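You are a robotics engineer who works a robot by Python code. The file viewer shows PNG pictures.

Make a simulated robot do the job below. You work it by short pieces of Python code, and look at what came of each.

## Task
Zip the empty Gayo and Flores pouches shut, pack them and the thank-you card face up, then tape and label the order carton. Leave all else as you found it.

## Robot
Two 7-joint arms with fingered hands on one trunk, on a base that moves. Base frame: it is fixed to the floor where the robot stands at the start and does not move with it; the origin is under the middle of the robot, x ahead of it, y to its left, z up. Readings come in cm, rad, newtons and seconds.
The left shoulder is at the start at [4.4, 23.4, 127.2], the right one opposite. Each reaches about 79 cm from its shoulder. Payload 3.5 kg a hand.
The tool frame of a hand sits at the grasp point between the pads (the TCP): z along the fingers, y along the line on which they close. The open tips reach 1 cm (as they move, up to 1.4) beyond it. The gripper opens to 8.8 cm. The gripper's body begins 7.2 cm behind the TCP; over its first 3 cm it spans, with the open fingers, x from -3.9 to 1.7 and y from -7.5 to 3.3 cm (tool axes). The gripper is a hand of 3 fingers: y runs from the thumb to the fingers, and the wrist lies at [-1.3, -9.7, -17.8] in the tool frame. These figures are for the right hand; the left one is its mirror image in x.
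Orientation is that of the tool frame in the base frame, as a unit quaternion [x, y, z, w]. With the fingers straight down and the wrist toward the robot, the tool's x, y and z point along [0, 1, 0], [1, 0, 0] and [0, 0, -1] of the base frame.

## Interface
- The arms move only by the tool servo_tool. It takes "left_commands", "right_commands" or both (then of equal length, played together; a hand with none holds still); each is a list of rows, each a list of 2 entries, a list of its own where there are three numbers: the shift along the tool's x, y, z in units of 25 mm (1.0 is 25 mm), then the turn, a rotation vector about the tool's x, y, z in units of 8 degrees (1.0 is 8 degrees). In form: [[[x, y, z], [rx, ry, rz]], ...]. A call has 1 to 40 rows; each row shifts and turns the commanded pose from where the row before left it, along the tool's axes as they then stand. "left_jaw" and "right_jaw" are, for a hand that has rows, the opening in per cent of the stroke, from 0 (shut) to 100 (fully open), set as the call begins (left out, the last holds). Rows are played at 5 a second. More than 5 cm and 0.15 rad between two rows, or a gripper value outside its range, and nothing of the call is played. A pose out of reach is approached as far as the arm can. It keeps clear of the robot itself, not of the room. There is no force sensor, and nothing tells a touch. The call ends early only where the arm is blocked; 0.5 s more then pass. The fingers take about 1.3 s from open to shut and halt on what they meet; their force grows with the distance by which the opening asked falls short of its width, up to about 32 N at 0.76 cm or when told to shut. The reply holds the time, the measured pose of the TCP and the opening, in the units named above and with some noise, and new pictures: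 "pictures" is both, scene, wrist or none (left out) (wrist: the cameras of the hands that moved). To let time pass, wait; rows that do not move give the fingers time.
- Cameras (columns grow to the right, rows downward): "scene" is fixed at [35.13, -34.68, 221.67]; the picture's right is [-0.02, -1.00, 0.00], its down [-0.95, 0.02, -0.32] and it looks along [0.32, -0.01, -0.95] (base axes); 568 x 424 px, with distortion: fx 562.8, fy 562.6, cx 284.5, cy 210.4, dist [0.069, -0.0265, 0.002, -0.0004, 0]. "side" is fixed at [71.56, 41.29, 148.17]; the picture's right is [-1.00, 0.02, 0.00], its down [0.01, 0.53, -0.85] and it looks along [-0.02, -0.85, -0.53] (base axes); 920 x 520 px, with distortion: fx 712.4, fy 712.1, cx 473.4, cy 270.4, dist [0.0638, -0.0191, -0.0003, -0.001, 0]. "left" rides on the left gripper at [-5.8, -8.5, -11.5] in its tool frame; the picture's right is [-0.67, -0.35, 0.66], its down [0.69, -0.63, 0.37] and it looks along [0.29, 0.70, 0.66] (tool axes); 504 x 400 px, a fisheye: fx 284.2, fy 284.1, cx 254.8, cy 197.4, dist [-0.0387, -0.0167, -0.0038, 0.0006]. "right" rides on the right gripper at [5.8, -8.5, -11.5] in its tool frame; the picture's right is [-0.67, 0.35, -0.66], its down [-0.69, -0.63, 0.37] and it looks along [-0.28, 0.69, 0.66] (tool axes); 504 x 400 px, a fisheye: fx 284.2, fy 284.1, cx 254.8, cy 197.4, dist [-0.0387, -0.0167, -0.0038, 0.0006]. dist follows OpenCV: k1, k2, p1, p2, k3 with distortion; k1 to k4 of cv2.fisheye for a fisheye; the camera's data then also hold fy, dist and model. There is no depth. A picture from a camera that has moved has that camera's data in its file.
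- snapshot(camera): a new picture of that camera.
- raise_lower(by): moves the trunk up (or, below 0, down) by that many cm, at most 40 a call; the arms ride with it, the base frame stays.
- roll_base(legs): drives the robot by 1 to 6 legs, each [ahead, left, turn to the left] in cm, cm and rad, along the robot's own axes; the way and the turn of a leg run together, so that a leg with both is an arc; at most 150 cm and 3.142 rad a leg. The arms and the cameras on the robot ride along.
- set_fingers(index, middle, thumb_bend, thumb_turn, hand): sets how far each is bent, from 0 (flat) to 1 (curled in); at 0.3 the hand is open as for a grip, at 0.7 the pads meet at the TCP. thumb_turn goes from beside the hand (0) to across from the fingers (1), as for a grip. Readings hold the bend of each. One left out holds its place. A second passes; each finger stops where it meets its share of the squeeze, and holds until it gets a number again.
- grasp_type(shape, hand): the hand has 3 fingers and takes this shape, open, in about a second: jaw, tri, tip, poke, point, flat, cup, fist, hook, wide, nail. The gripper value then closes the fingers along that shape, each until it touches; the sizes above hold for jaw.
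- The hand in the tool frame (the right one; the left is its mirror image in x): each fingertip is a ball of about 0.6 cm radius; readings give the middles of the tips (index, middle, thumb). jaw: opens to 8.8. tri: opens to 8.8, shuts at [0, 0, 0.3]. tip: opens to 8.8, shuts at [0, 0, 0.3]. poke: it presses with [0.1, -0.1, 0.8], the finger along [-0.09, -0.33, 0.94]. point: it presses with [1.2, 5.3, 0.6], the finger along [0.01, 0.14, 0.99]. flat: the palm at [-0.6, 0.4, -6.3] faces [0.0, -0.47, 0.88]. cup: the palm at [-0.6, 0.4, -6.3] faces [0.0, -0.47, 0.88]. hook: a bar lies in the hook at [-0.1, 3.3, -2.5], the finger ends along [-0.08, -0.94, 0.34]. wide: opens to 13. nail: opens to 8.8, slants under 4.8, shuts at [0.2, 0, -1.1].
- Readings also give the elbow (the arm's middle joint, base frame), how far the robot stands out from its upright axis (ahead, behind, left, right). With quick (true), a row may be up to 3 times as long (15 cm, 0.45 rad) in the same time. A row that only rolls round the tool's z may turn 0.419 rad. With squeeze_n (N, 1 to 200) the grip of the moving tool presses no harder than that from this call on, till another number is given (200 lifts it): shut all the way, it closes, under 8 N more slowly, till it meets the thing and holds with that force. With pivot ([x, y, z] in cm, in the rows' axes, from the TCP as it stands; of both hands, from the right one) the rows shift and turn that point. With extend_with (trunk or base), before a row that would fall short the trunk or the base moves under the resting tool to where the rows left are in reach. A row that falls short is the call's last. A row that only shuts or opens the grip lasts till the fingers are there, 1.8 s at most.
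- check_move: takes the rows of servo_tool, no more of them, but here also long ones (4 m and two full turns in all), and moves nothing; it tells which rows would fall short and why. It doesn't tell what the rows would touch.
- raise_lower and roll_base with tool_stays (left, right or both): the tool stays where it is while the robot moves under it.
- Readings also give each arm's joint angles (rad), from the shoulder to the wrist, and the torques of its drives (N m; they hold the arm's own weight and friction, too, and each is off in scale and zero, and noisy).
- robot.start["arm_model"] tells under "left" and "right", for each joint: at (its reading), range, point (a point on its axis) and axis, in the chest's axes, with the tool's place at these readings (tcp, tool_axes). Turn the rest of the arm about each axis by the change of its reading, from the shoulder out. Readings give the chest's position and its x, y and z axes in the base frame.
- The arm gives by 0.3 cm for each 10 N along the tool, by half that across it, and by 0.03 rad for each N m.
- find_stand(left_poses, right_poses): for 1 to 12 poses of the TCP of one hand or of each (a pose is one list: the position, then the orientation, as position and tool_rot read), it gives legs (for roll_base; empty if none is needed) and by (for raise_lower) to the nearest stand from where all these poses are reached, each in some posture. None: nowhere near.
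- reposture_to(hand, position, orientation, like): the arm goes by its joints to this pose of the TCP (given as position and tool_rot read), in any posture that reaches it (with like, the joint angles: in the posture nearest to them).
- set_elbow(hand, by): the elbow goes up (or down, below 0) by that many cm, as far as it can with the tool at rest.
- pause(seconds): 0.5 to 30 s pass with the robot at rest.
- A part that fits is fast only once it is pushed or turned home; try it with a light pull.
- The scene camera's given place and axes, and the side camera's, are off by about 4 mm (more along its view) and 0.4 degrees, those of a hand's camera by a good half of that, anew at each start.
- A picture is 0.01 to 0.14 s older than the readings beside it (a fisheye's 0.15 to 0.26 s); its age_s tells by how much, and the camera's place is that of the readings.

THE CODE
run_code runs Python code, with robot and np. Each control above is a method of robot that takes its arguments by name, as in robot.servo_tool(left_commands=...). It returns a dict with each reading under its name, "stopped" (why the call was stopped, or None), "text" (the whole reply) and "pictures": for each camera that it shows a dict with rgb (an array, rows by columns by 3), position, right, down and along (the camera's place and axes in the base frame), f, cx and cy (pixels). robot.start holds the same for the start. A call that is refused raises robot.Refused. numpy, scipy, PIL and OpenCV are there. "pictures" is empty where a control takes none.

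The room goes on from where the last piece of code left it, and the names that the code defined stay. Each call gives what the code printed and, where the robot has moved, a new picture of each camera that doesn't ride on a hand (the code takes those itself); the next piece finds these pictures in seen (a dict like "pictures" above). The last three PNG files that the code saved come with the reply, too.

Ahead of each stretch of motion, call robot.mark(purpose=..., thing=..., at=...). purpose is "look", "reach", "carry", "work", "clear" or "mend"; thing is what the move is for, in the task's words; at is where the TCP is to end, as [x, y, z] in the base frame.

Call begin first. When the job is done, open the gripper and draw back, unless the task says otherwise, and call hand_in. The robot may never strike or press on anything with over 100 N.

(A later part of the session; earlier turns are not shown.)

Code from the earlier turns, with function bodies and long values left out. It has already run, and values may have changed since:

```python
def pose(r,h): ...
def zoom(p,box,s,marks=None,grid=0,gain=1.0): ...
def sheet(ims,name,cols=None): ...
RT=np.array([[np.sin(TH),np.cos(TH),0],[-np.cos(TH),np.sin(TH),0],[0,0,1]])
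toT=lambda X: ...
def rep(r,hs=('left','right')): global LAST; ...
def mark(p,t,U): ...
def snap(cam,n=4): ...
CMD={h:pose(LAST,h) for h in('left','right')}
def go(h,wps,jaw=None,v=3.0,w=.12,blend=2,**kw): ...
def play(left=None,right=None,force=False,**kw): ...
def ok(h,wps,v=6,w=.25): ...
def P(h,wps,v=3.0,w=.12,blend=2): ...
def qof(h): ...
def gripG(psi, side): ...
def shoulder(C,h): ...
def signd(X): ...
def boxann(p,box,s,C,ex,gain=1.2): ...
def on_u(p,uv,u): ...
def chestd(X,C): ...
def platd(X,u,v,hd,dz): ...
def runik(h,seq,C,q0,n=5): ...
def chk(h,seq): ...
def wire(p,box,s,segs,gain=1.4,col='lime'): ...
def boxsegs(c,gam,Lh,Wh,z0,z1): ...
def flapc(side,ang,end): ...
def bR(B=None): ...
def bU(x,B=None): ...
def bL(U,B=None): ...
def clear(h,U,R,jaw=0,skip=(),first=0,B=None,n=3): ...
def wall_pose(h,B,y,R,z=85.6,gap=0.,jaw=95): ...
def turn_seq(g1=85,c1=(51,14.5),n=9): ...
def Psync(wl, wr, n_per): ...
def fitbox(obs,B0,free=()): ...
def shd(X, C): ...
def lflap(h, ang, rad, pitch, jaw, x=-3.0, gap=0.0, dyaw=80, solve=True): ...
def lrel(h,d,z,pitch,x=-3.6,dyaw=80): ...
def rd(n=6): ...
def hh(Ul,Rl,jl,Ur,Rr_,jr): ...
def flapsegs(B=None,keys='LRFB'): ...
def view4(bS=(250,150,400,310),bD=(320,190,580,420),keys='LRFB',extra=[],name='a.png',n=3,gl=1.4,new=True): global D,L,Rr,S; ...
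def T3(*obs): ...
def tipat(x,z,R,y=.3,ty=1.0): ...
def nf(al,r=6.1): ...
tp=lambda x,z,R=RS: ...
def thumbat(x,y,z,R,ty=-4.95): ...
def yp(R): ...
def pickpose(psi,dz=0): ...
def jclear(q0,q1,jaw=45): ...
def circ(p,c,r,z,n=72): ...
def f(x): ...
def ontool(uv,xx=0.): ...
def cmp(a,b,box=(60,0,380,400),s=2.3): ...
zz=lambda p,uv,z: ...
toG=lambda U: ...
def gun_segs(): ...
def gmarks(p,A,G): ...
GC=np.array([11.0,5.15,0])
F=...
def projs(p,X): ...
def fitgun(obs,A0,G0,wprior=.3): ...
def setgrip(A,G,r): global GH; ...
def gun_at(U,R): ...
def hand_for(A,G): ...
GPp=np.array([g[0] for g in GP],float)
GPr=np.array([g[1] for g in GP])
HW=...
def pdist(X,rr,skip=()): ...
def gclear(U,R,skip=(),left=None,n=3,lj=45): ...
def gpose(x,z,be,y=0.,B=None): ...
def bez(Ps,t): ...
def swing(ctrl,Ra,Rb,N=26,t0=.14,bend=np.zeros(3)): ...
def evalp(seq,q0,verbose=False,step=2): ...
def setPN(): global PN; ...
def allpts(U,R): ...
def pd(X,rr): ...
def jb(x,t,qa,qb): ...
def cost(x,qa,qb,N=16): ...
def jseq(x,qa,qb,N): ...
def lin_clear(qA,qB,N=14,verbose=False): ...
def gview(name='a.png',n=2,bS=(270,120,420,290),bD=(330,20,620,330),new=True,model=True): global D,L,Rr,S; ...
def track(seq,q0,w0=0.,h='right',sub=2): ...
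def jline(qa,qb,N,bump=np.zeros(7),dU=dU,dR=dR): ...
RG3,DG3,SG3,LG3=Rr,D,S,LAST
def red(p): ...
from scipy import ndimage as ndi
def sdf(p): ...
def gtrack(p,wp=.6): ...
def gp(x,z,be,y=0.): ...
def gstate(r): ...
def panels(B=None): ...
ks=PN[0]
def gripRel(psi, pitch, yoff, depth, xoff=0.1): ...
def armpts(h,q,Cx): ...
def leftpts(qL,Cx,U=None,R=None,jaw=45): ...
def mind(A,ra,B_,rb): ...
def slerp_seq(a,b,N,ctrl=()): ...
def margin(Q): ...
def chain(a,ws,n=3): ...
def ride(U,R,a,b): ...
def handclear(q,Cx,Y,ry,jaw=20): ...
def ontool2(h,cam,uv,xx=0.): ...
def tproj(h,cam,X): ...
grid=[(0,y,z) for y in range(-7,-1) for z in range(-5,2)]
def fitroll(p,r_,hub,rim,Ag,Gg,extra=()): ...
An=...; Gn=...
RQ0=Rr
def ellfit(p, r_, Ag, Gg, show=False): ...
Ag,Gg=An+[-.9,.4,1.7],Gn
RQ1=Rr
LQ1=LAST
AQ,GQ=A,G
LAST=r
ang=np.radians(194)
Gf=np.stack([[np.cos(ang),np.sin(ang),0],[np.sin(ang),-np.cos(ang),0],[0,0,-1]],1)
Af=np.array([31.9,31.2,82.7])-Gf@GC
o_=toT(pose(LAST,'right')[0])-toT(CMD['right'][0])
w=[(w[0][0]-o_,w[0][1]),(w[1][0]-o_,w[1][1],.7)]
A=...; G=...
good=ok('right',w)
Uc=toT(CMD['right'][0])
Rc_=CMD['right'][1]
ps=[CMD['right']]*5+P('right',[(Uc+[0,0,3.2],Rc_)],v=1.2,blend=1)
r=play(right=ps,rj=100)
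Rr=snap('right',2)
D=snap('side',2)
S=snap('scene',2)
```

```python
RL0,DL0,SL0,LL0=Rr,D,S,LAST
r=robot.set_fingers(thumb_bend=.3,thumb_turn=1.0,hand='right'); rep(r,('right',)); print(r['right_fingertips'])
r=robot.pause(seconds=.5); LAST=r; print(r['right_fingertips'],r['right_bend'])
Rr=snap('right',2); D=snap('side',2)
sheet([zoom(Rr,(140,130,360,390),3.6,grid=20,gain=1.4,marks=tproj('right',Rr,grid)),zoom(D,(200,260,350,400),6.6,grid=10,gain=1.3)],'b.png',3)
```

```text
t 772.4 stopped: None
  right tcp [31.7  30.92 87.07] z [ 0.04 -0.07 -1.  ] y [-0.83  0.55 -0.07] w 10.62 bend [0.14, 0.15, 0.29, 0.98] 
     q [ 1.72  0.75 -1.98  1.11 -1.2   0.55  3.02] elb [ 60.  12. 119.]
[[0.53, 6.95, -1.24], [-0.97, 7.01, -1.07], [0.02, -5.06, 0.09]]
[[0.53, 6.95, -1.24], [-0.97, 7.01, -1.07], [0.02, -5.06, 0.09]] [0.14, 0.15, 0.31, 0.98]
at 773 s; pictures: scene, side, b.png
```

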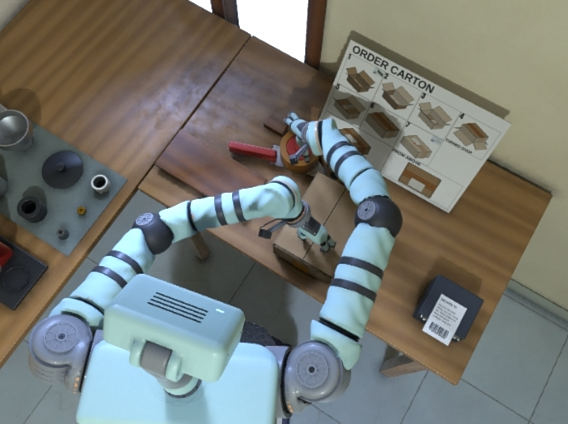

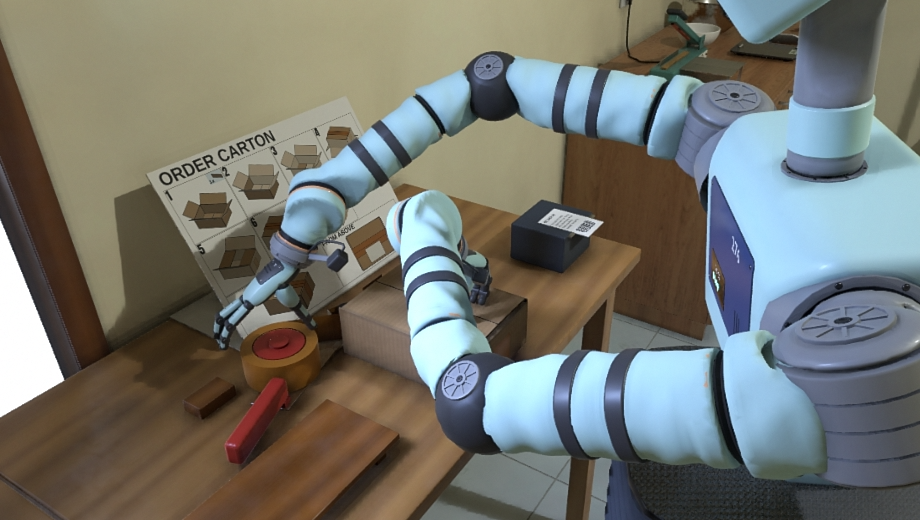

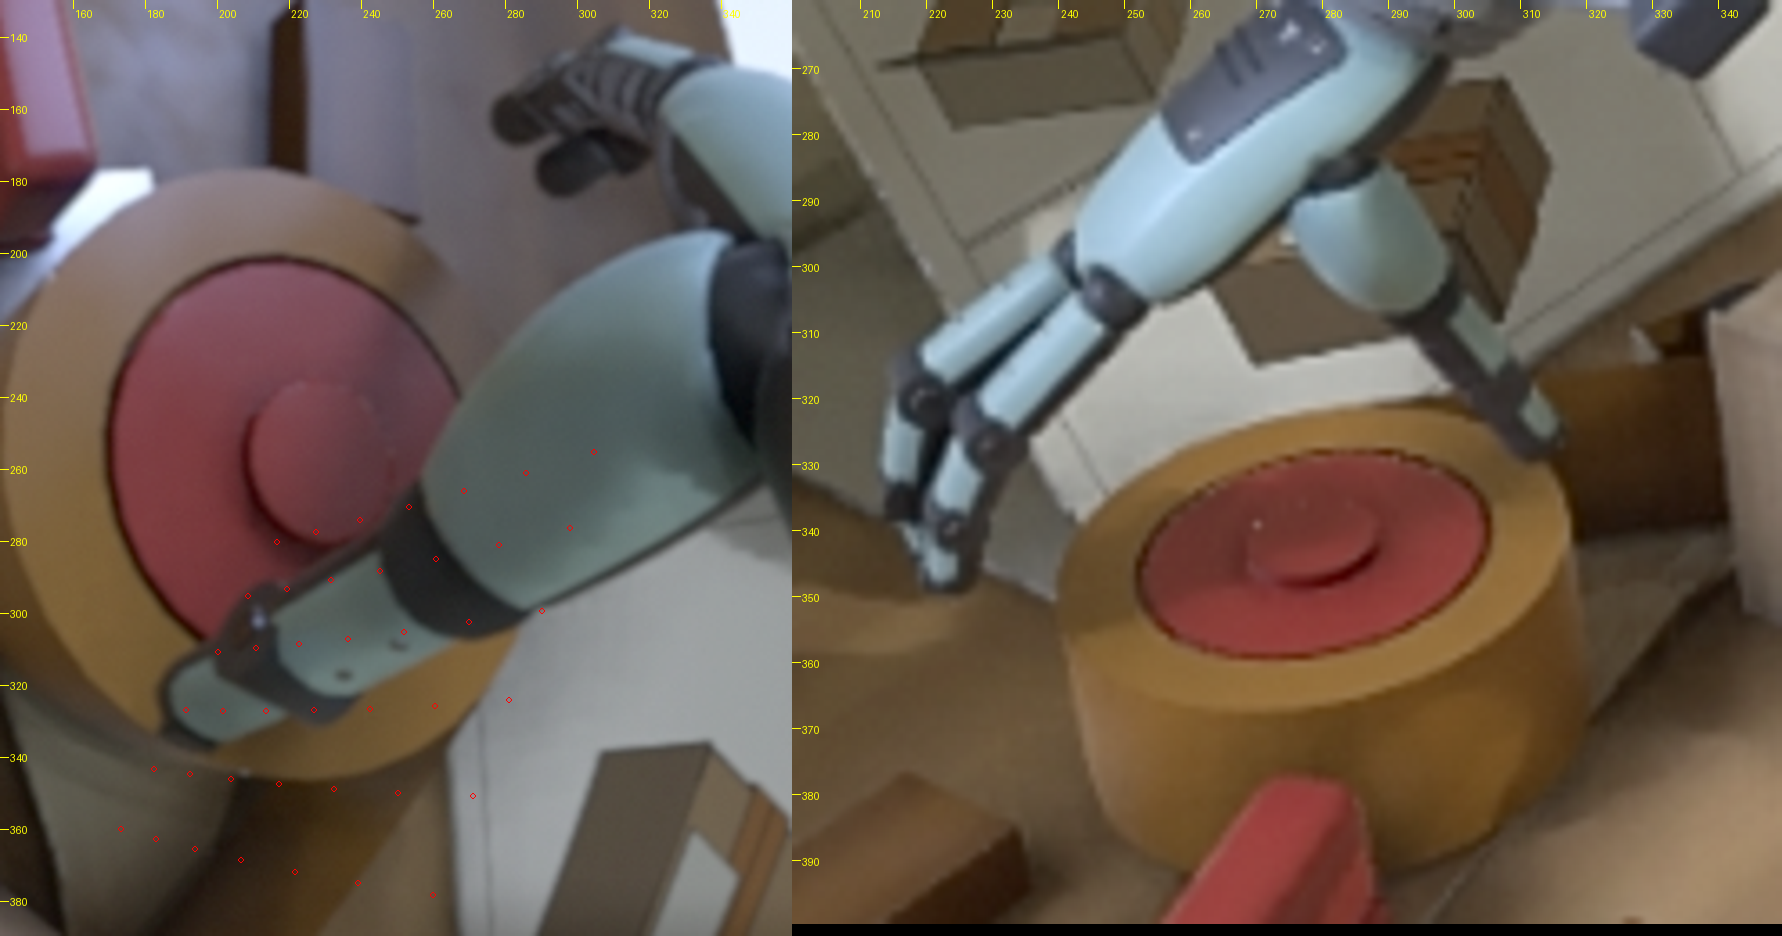

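```python
A,G=fitroll(Rr,LAST,[(169.3,250),(216,200.7),(196,305),(181,215),(250,215),(266,236),(177,282)],[(140.5,250),(205,176.5),(228,346.3),(270,324),(157,198),(246,191),(170,322),(265,209)],Af,Gf,[(D,(251,403),'pc2',.7),(D,(286.5,409.5),'pc1',.7),(D,(251.7,346),'hub',.7),(D,(305.7,340),'hub',.7),(D,(281,327.5),'hub',.7),(D,(274,359.5),'hub',.7),(Rr,(182,177),'pc2',.5)])
print((A+G@GC).round(2),G.round(3))
cen=A+G@GC; a_=G[:,0].copy(); a_[2]=0; a_/=np.linalg.norm(a_); GF4=np.stack([a_,[a_[1],-a_[0],0],[0,0,-1]],1); cen[2]=.5*(cen[2]+82.7); AF4=cen-GF4@GC
PSI=52; pg,Rg=gripRel(PSI,98,1.0,2.1,xoff=.15); Upk4,Rpk4=AF4+GF4@pg,RT@GF4@Rg; yv=GF4@gripG(PSI,-1)[:,1]; print(Upk4.round(2),yp(Rpk4))
w=[(Upk4+[0,0,3.0]+.25*yv,Rpk4),(Upk4+[0,0,.5]+.25*yv,Rpk4,.8),(Upk4,Rpk4,.4)]
good=ok('right',w); print(good); w_,Q=track([x_[:2] for x_ in w],qof('right'),.03); print(Q.round(2))
r=robot.set_fingers(thumb_bend=.13,thumb_turn=1.0,hand='right'); rep(r,('right',)); print(r['right_fingertips'])
Rr=snap('right',2); D=snap('side',2)
sheet([zoom(Rr,(140,130,360,390),3.6,grid=20,gain=1.4,marks=tproj('right',Rr,grid)),zoom(D,(200,260,350,400),6.6,grid=10,gain=1.3)],'a.png',3)
```

```text
face centre [-0.25  0.06  1.83] axis [-0.02  0.01  1.  ] rim at thumb [-0.25 -5.24  1.91] at fingers [-0.25  5.36  1.75] rms 0.76
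[31.95 30.91 82.89] [[-0.98 -0.19  0.04]
 [-0.2   0.98 -0.05]
 [-0.03 -0.05 -1.  ]]
[32.78 30.33 83.04] (np.float64(63.2), np.float64(98.0))
(True, [1, 2, 3], 'every row is in reach')
[[ 1.72  0.75 -1.98  1.11 -1.2   0.55  3.02]
 [ 1.67  0.72 -1.93  1.03 -1.17  0.67  2.76]
 [ 1.62  0.69 -1.92  0.98 -1.17  0.64  2.74]
 [ 1.61  0.69 -1.93  0.98 -1.17  0.63  2.74]]
t 776.8 stopped: None
  right tcp [31.69 30.93 87.12] z [ 0.04 -0.07 -1.  ] y [-0.83  0.55 -0.07] w 11.73 bend [0.14, 0.15, 0.15, 0.99] 
     q [ 1.72  0.75 -1.98  1.11 -1.2   0.55  3.02] elb [ 60.  12. 119.]
[[0.53, 6.95, -1.24], [-0.97, 7.01, -1.07], [0.03, -6.2, -0.43]]
at 777 s; pictures: scene, side, a.png
```

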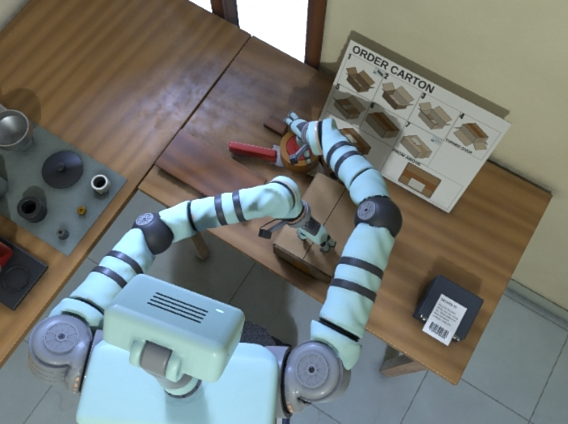

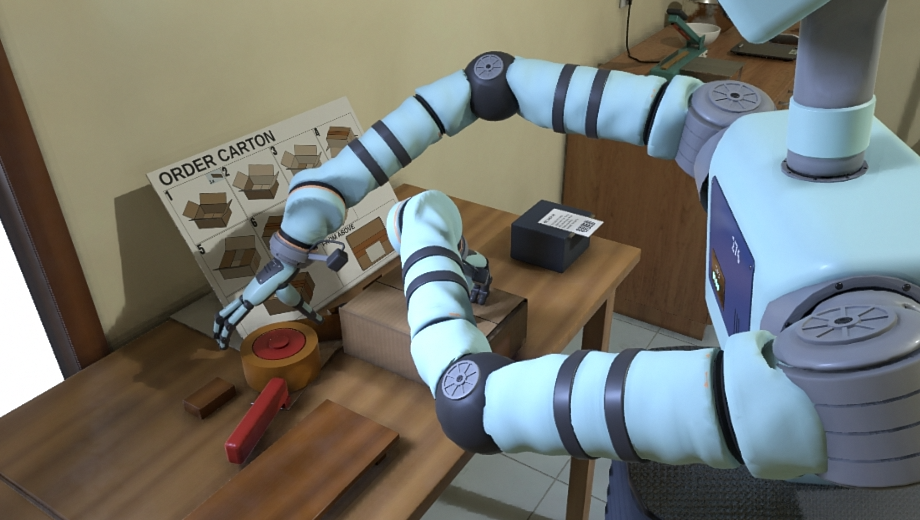

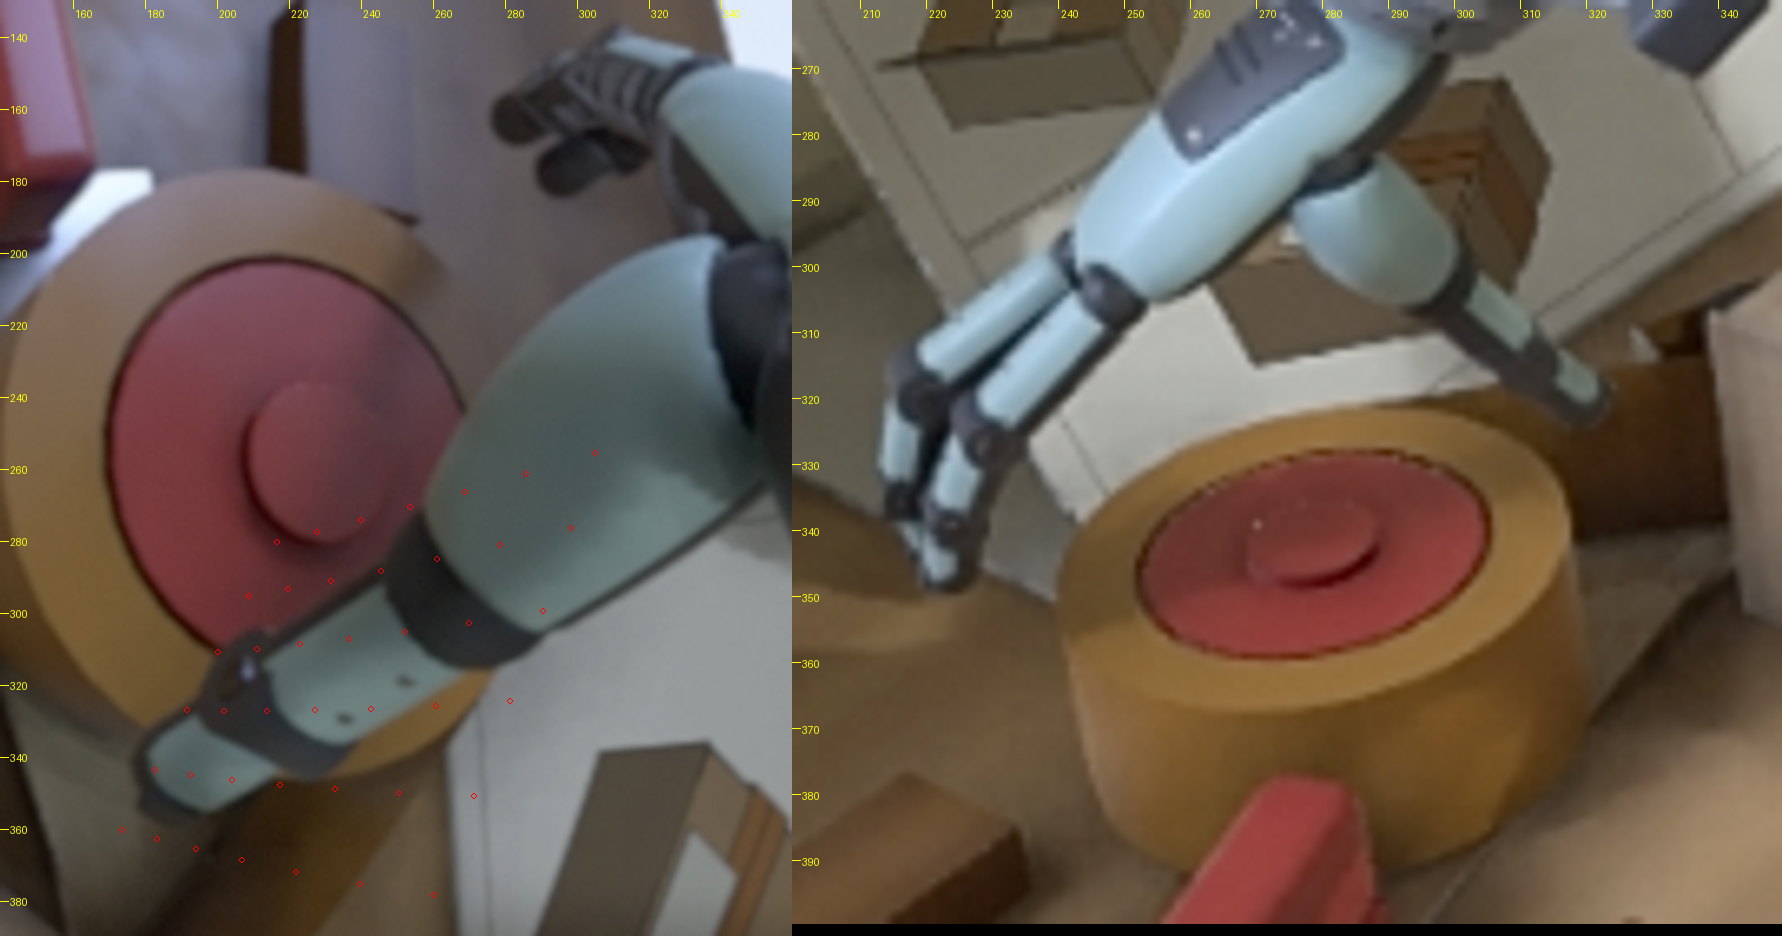

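```python
import inspect
S,D,L,Rr=snap('scene',3),snap('side',3),snap('left',2),snap('right',2)
sheet([zoom(S,(200,100,440,320),3.8,grid=20),zoom(D,(380,150,760,440),2.45,grid=40),zoom(L,(0,0,504,400),1.8,gain=1.3),zoom(Rr,(0,0,504,400),1.8,grid=50,gain=1.3)],'a.png',2)
rep(LAST)
print(w)
print(LAST['right_fingertips'])
print(AF4,GF4)
```

```text
t 776.8 stopped: None
  left tcp [48.89  9.21 89.58] z [ 0.  0. -1.] y [1.  0.1 0. ] w 3.99 bend [0.52, 0.52, 0.52, 1.0] 
     q [ 1.33 -0.02 -0.97  1.2   1.8  -1.45 -0.25] elb [ 20. -12. 104.]
  right tcp [31.69 30.93 87.12] z [ 0.04 -0.07 -1.  ] y [-0.83  0.55 -0.07] w 11.73 bend [0.14, 0.15, 0.15, 0.99] 
     q [ 1.72  0.75 -1.98  1.11 -1.2   0.55  3.02] elb [ 60.  12. 119.]
[(array([32.55, 30.44, 86.04]), array([[-0.5 ,  0.86, -0.12],
       [ 0.87,  0.49, -0.07],
       [ 0.  , -0.14, -0.99]])), (array([32.55, 30.44, 83.54]), array([[-0.5 ,  0.86, -0.12],
       [ 0.87,  0.49, -0.07],
       [ 0.  , -0.14, -0.99]]), 0.8), (array([32.78, 30.33, 83.04]), array([[-0.5 ,  0.86, -0.12],
       [ 0.87,  0.49, -0.07],
       [ 0.  , -0.14, -0.99]]), 0.4)]
[[0.53, 6.95, -1.24], [-0.97, 7.01, -1.07], [0.03, -6.2, -0.43]]
[43.74 28.01 82.79] [[-0.98 -0.19  0.  ]
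 [-0.19  0.98  0.  ]
 [ 0.    0.   -1.  ]]
at 781 s; pictures: a.png
```

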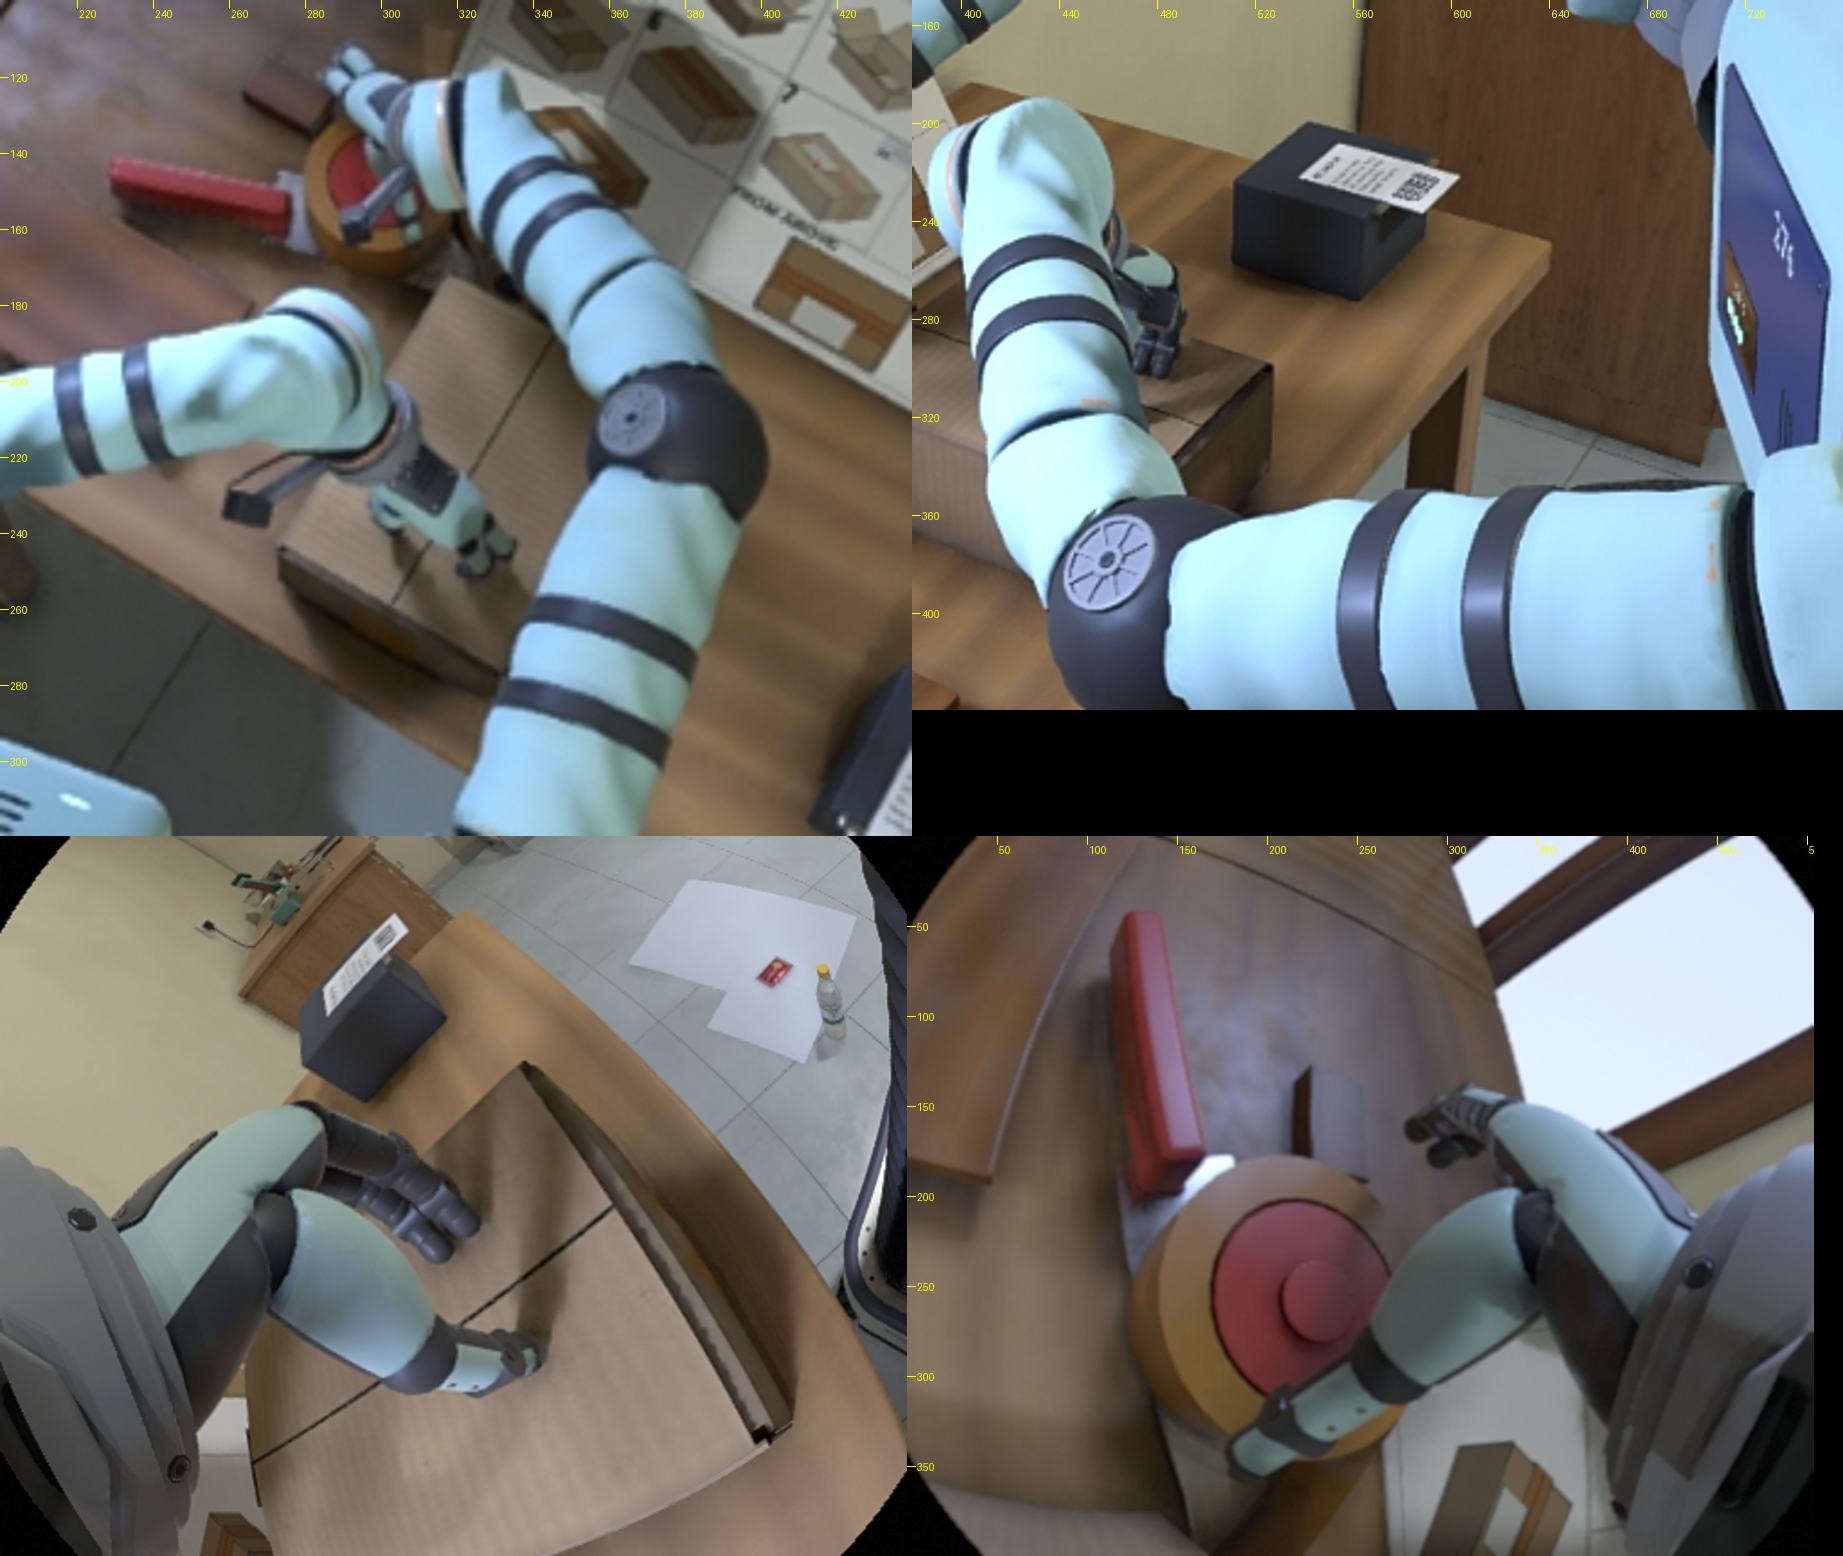

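```python
mark('mend','tape gun',Upk4)
r=go('right',w,v=2.0)
print(r['right_fingertips'])
Rr=snap('right',2); S=snap('scene',2); D=snap('side',2)
sheet([zoom(Rr,(80,100,400,400),3,grid=10,gain=1.4),zoom(S,(240,90,370,200),7,grid=10),zoom(D,(230,180,460,380),4,grid=20,gain=1.2)],'b.png',2)
```

```text
t 782.9 stopped: None
  right tcp [32.48 30.29 83.15] z [ 0.13 -0.06 -0.99] y [-0.88  0.45 -0.14] w 11.9 bend [0.13, 0.15, 0.13, 1.0] 
     q [ 1.64  0.69 -1.94  1.02 -1.19  0.62  2.8 ] elb [ 59.  12. 116.]
   off right [-0.3  -0.04  0.11] [ 0.13 -0.08 -0.4 ]
[[0.49, 7.03, -1.35], [-0.97, 7.01, -1.07], [0.17, -6.32, -0.51]]
at 784 s; pictures: scene, side, b.png
```

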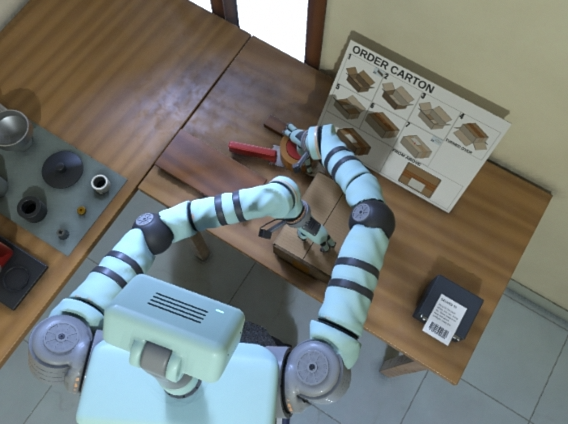

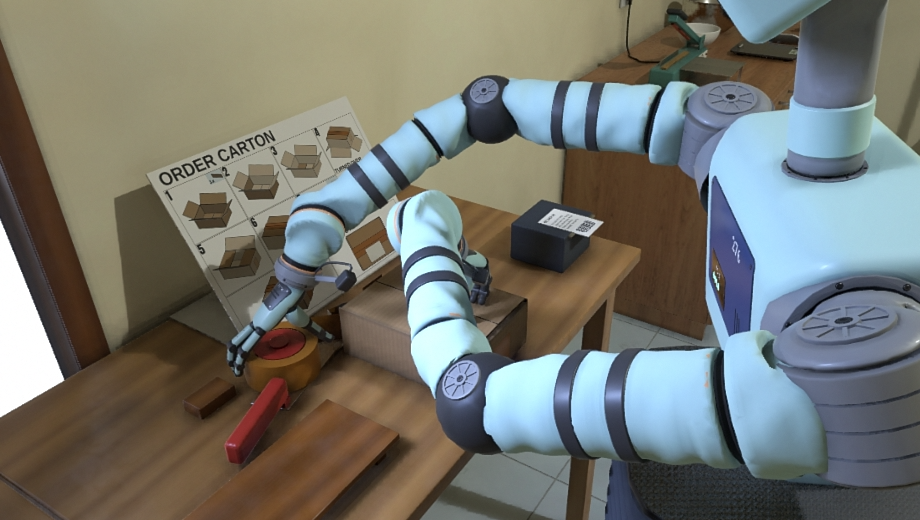

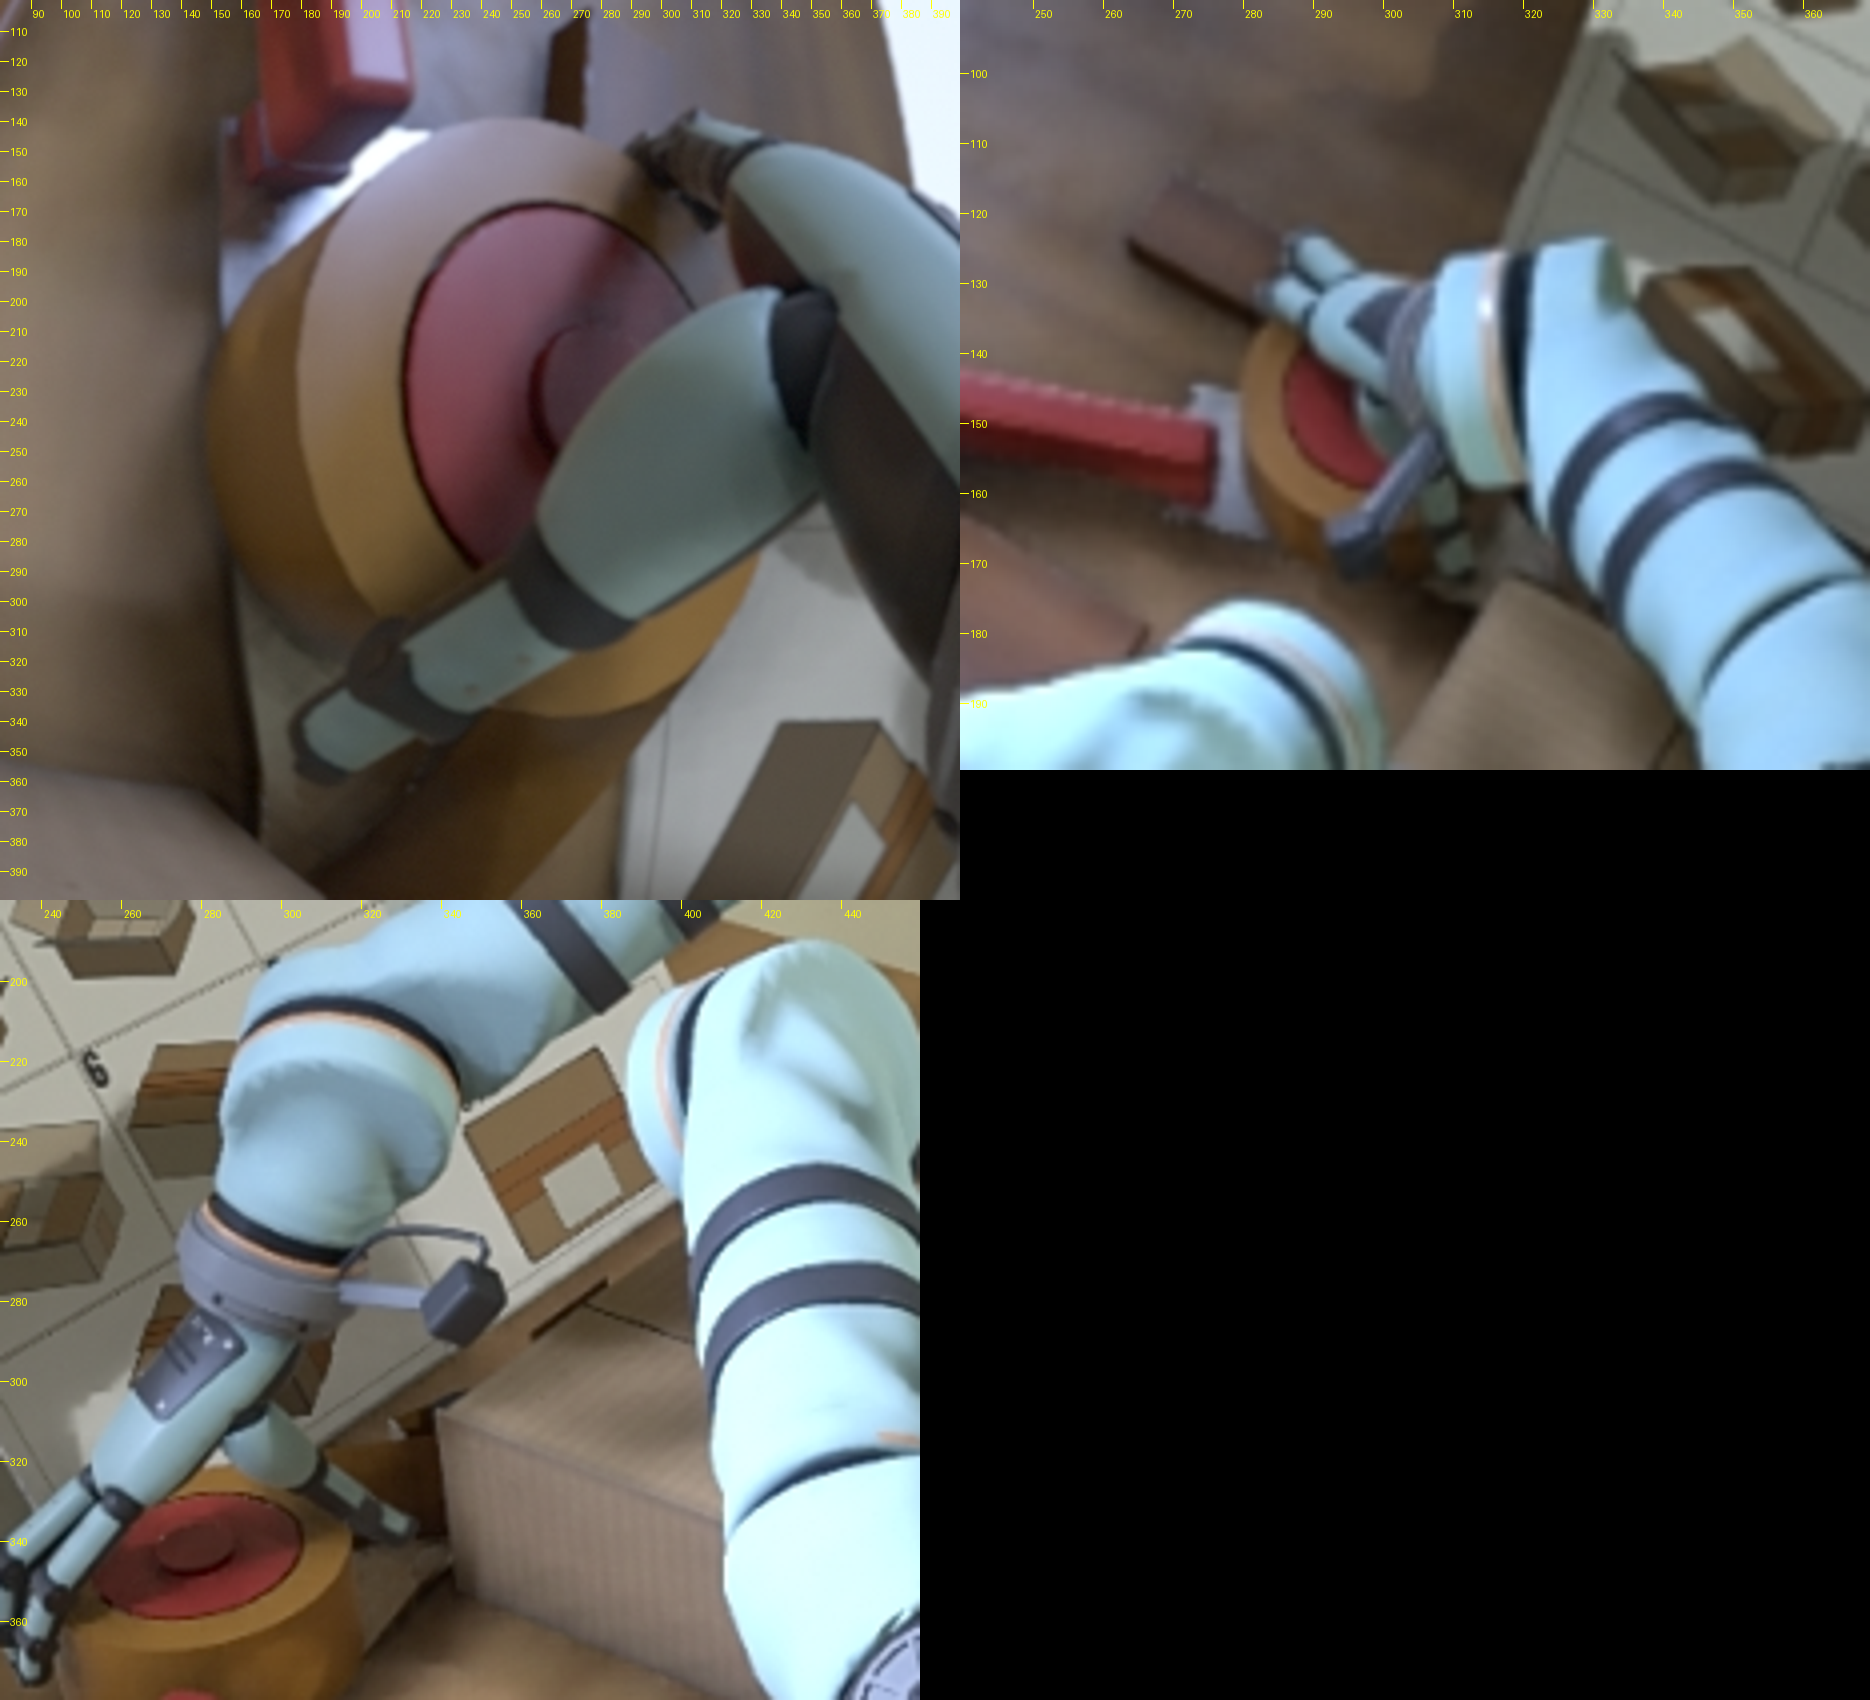

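```python
r=robot.set_fingers(thumb_bend=0.7,thumb_turn=1.0,hand='right'); rep(r,('right',)); print(r['right_fingertips'])
p,R=pose(r,'right'); print('off',(p-CMD['right'][0])@RT)
Rr=snap('right',2); S=snap('scene',2); D=snap('side',3)
sheet([zoom(Rr,(80,100,400,400),2.9,grid=10,gain=1.4),zoom(D,(210,270,360,410),6,grid=10,gain=1.3)],'c.png',2)
```

```text
t 784.5 stopped: None
  right tcp [32.5  30.29 83.17] z [ 0.13 -0.06 -0.99] y [-0.88  0.45 -0.14] w 11.42 bend [0.12, 0.15, 0.21, 0.96] 
     q [ 1.63  0.69 -1.94  1.01 -1.18  0.63  2.77] elb [ 59.  12. 116.]
[[0.49, 7.09, -1.44], [-0.97, 7.01, -1.07], [0.23, -5.69, -0.1]]
off [-0.27 -0.04  0.13]
at 785 s; pictures: scene, side, c.png
```

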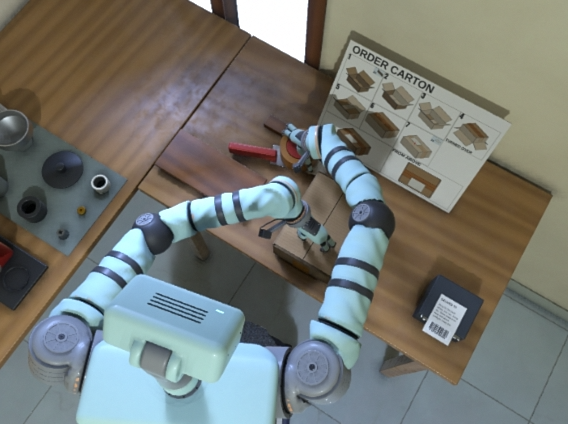

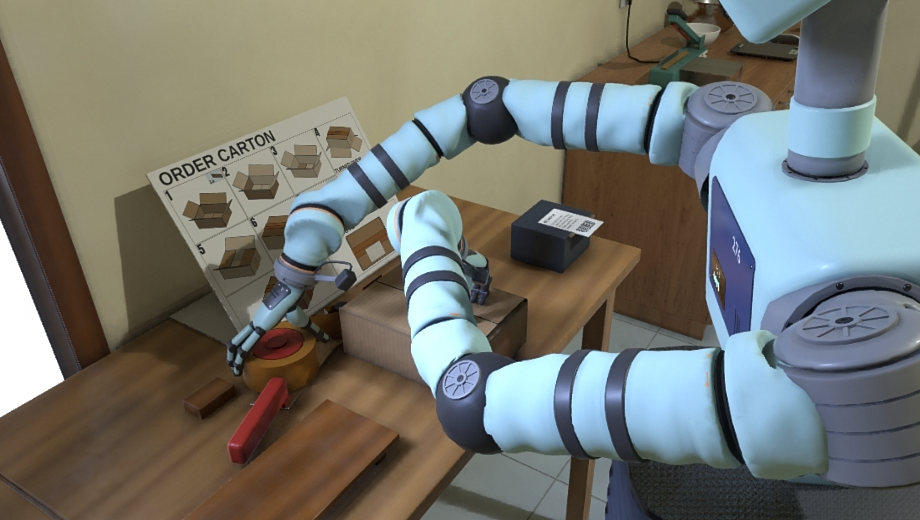

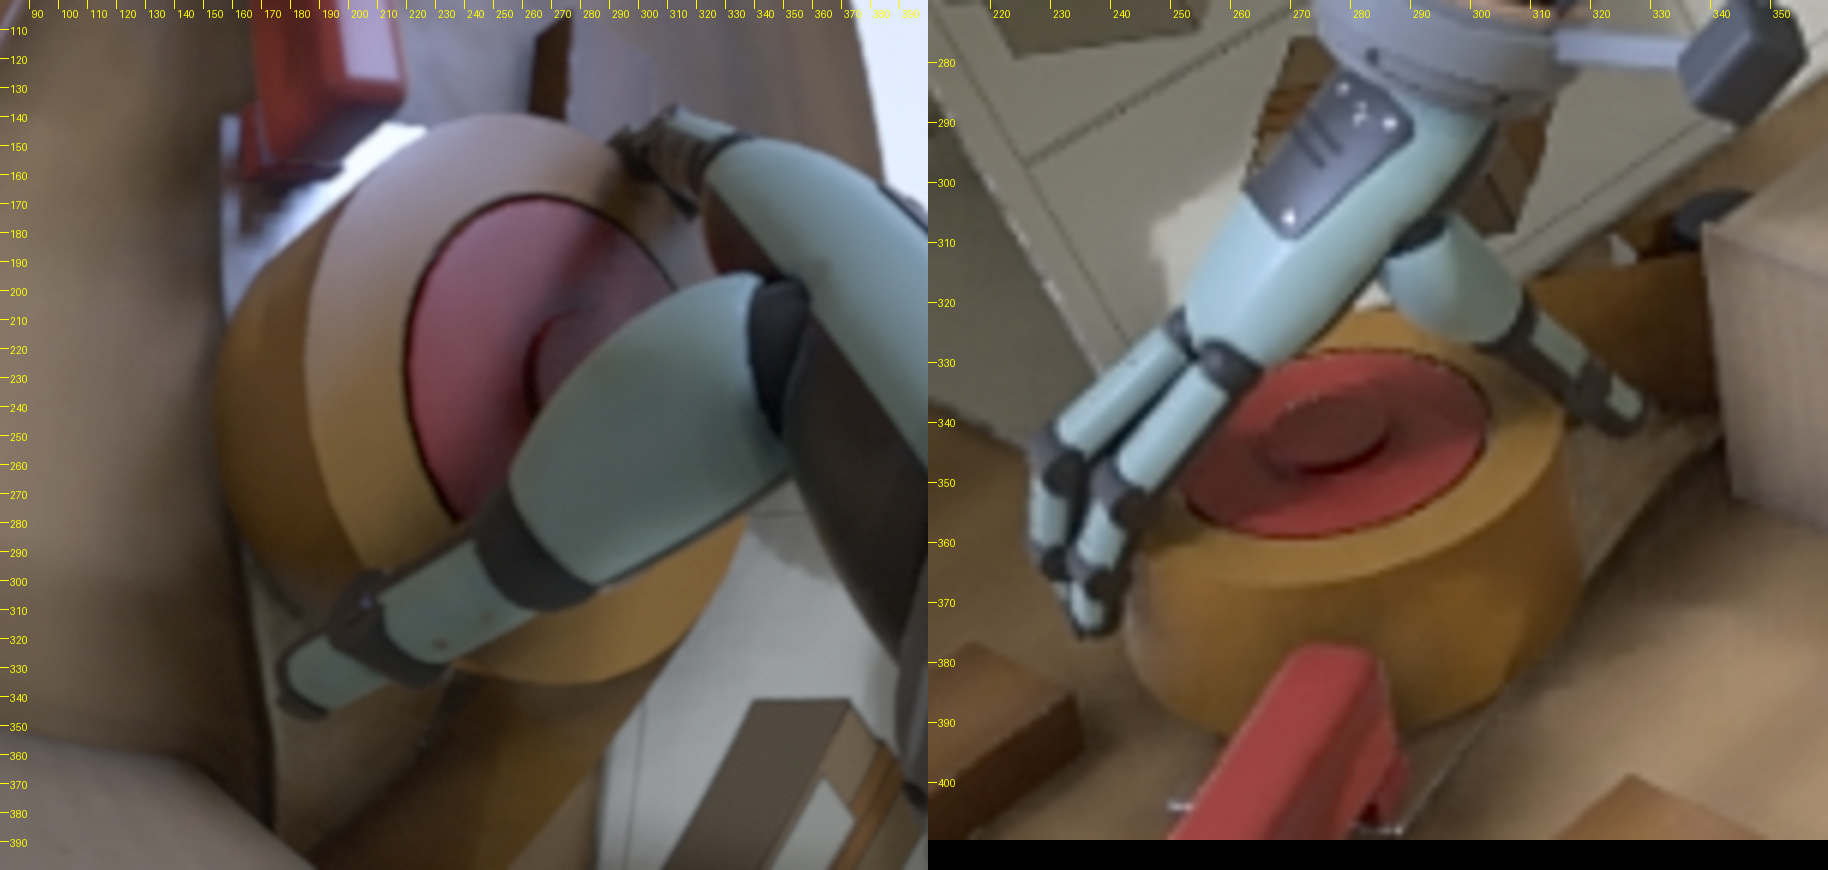

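```python
cv=lambda L_,b=(80,100),s=2.9:[(b[0]+(x+.5)/s-.5,b[1]+(y+.5)/s-.5) for x,y in L_]
hub=cv([(408,370),(415,290),(450,235),(500,203),(540,196),(600,212),(650,250),(415,440),(440,500),(458,522)])
rim=cv([(305,370),(312,280),(345,200),(400,145),(460,120),(520,115),(580,128),(325,490),(365,570),(480,672),(560,685),(650,660),(720,590),(745,530)])
A5,G5=fitroll(Rr,r,hub,rim,AF4,GF4)
print(A5,G5)
print(HW.round(1))
print({k:(np.array(v).shape) for k,v in F.items()})
print(GPp.round(1),GPr)
print(r['text'][:1800])
```

```text
face centre [-0.69  0.54 -2.2 ] axis [0.01 0.14 0.99] rim at thumb [-0.69 -4.71 -1.47] at fingers [-0.7   5.79 -2.93] rms 0.99
[43.72 27.88 82.94] [[-0.99 -0.15 -0.  ]
 [-0.15  0.99 -0.01]
 [ 0.   -0.01 -1.  ]]
[[  0.5   5.7  -0.3   0.7]
 [ -0.9   5.7  -0.3   0.7]
 [  0.5   6.5  -2.    0.8]
 [ -1.1   6.5  -2.    0.8]
 [  0.5   6.1  -4.    1. ]
 [ -1.3   6.1  -4.    1. ]
 [  0.    3.1  -7.2   1.2]
 [  0.   -6.   -0.4   0.7]
 [  0.   -6.   -2.3   0.9]
 [  0.   -4.2  -4.3   1.4]
 [  0.   -2.5  -7.5   2. ]
 [ -0.8   0.   -8.5   2.6]
 [ -1.2  -4.  -11.    3.6]
 [ -1.3  -7.  -14.5   4.2]
 [ -1.3  -9.7 -17.8   4.8]
 [  5.8  -8.5 -11.5   1.2]
 [  6.3  -9.6 -12.6   2.2]]
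{'pc1': (3,), 'pc2': (3,), 'h1': (3,), 'h2': (3,), 'h3': (3,), 'rt': (3,), 'rb': (3,), 'hub': (241, 3), 'edge': (140, 3), 'rim': (241, 3), 'hend': (3,)}
[[ 0.   0.  -1.5]
 [ 0.   0.   0. ]
 [ 0.   0.   1.7]
 [15.3  5.2 -1.4]
 [15.3  5.2  1.6]
 [15.   6.8 -1.4]
 [15.   6.8  1.6]
 [14.   8.2 -1.4]
 [14.   8.2  1.6]
 [12.6  9.1 -1.4]
 [12.6  9.1  1.6]
 [11.   9.4 -1.4]
 [11.   9.4  1.6]
 [ 9.4  9.1 -1.4]
 [ 9.4  9.1  1.6]
 [ 8.   8.2 -1.4]
 [ 8.   8.2  1.6]
 [ 7.   6.8 -1.4]
 [ 7.   6.8  1.6]
 [ 6.7  5.2 -1.4]
 [ 6.7  5.2  1.6]
 [ 7.   3.5 -1.4]
 [ 7.   3.5  1.6]
 [ 8.   2.1 -1.4]
 [ 8.   2.1  1.6]
 [ 9.4  1.2 -1.4]
 [ 9.4  1.2  1.6]
 [11.   0.9 -1.4]
 [11.   0.9  1.6]
 [12.6  1.2 -1.4]
 [12.6  1.2  1.6]
 [14.   2.1 -1.4]
 [14.   2.1  1.6]
 [15.   3.5 -1.4]
 [15.   3.5  1.6]
 [17.5  1.9 -0.8]
 [17.5  1.9  0.8]
 [21.   1.5 -0.8]
 [21.   1.5  0.8]
 [24.5  1.1 -0.8]
 [24.5  1.1  0.8]
 [28.   0.7 -0.8]
 [28.   0.7  0.8]
 [18.   0.6  2.4]
 [18.3  5.6  2.4]
 [ 1.4  2.5  2.4]
 [ 1.4  2.5 -2.4]
 [ 5.   0.   2.6]] [1.2  1.2  1.2  1.25 1.25 1.25 1.25 1.25 1.25 1.25 1.25 1.25 1.25 1.25 1.25 1.25 1.25 1.25 1.25 1.25 1.25 1.25 1.25 1.25 1.25 1.25 1.25 1.25 1.25 1.25 1.25 1.25 1.25 1.25 1.25 1.3  1.3  1.3  1.3
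 1.3  1.3  1.3  1.3  0.5  0.5  0.2  0.2  0.3 ]
time_s: 784.5
left_position: [70.3, -43.15, 89.58]
left_tool_rot: [0.971, -0.24, 0.0, 0.002]
left_width: 3.92
left_shape: jaw
left_bend: [0.52, 0.52, 0.53, 1.0]
left_fingertips: [[-0.49, 2.58, 0.31], [0.9, 2.6, 0.24], [-0.02, -2.59, 0.25]]
left_joint angles: [1.335, -0.016, -0.974, 1.194, 1.805, -1.45, -0.248]
left_joint torques: [10.84, -0.33, 2.08, 1.81, 0.04, -0.25, 0.06]
left_elbow: [68.87, -7.38, 104.0]
right_position: [96.9, -41.01, 83.17]
right_tool_rot: [0.499, 0.864, -0.061, -0.035]
right_width: 11.42
right_shape: fingers
right_bend: [0.12, 0.15, 0.21, 0.96]
right_fingertips: [[0.49, 7.09, -1.44], [-0.97, 7.01, -1.07], [0.23, -5.69, -0.1]]
right_joint angles: [1.632, 0.693, -1.936, 1.009, -1.183, 0.628, 2.773]
right_joint torques: [13.19, 3.6, 3.3, -1.85, 0.17, -0.1, 0.08]
right_elbow: [66.82, -53.23, 115.67]
trunk travel left (down, up): [-22.7, 22.7]
robot x, y, heading: [34.05, -17.03, -0.121]
stands out: [72.5, 26.4, 31.2, 39.6]
chest position: [35.77, -17.45, 115.06]
chest axes: [[0.9834, -0.1165, -0.139], [0.1177, 0.993, 0.0008], [0.1379, -0.0171, 0.9903]]
at 785 s; pictures: none, as the robot has not moved
```

```python
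r=robot.set_fingers(index=0.7,middle=0.7,thumb_bend=0.7,thumb_turn=1.0,hand='right'); rep(r,('right',)); print(r['right_fingertips'])
p,R=pose(r,'right'); print('off',(p-CMD['right'][0])@RT)
Rr=snap('right',2); D=snap('side',3)
sheet([zoom(Rr,(80,100,400,400),2.9,grid=10,gain=1.4),zoom(D,(210,270,360,410),6,grid=10,gain=1.3)],'d.png',2)
```

```text
t 788.8 stopped: None
  right tcp [32.65 30.46 83.5 ] z [ 0.12 -0.06 -0.99] y [-0.89  0.44 -0.13] w 11.18 bend [0.14, 0.21, 0.12, 0.89] 
     q [ 1.63  0.7  -1.93  1.01 -1.18  0.63  2.76] elb [ 59.  12. 116.]
[[0.37, 6.79, -1.02], [-1.36, 6.23, -0.27], [1.27, -5.68, -0.18]]
off [-0.12  0.13  0.46]
at 789 s; pictures: scene, side, d.png
```

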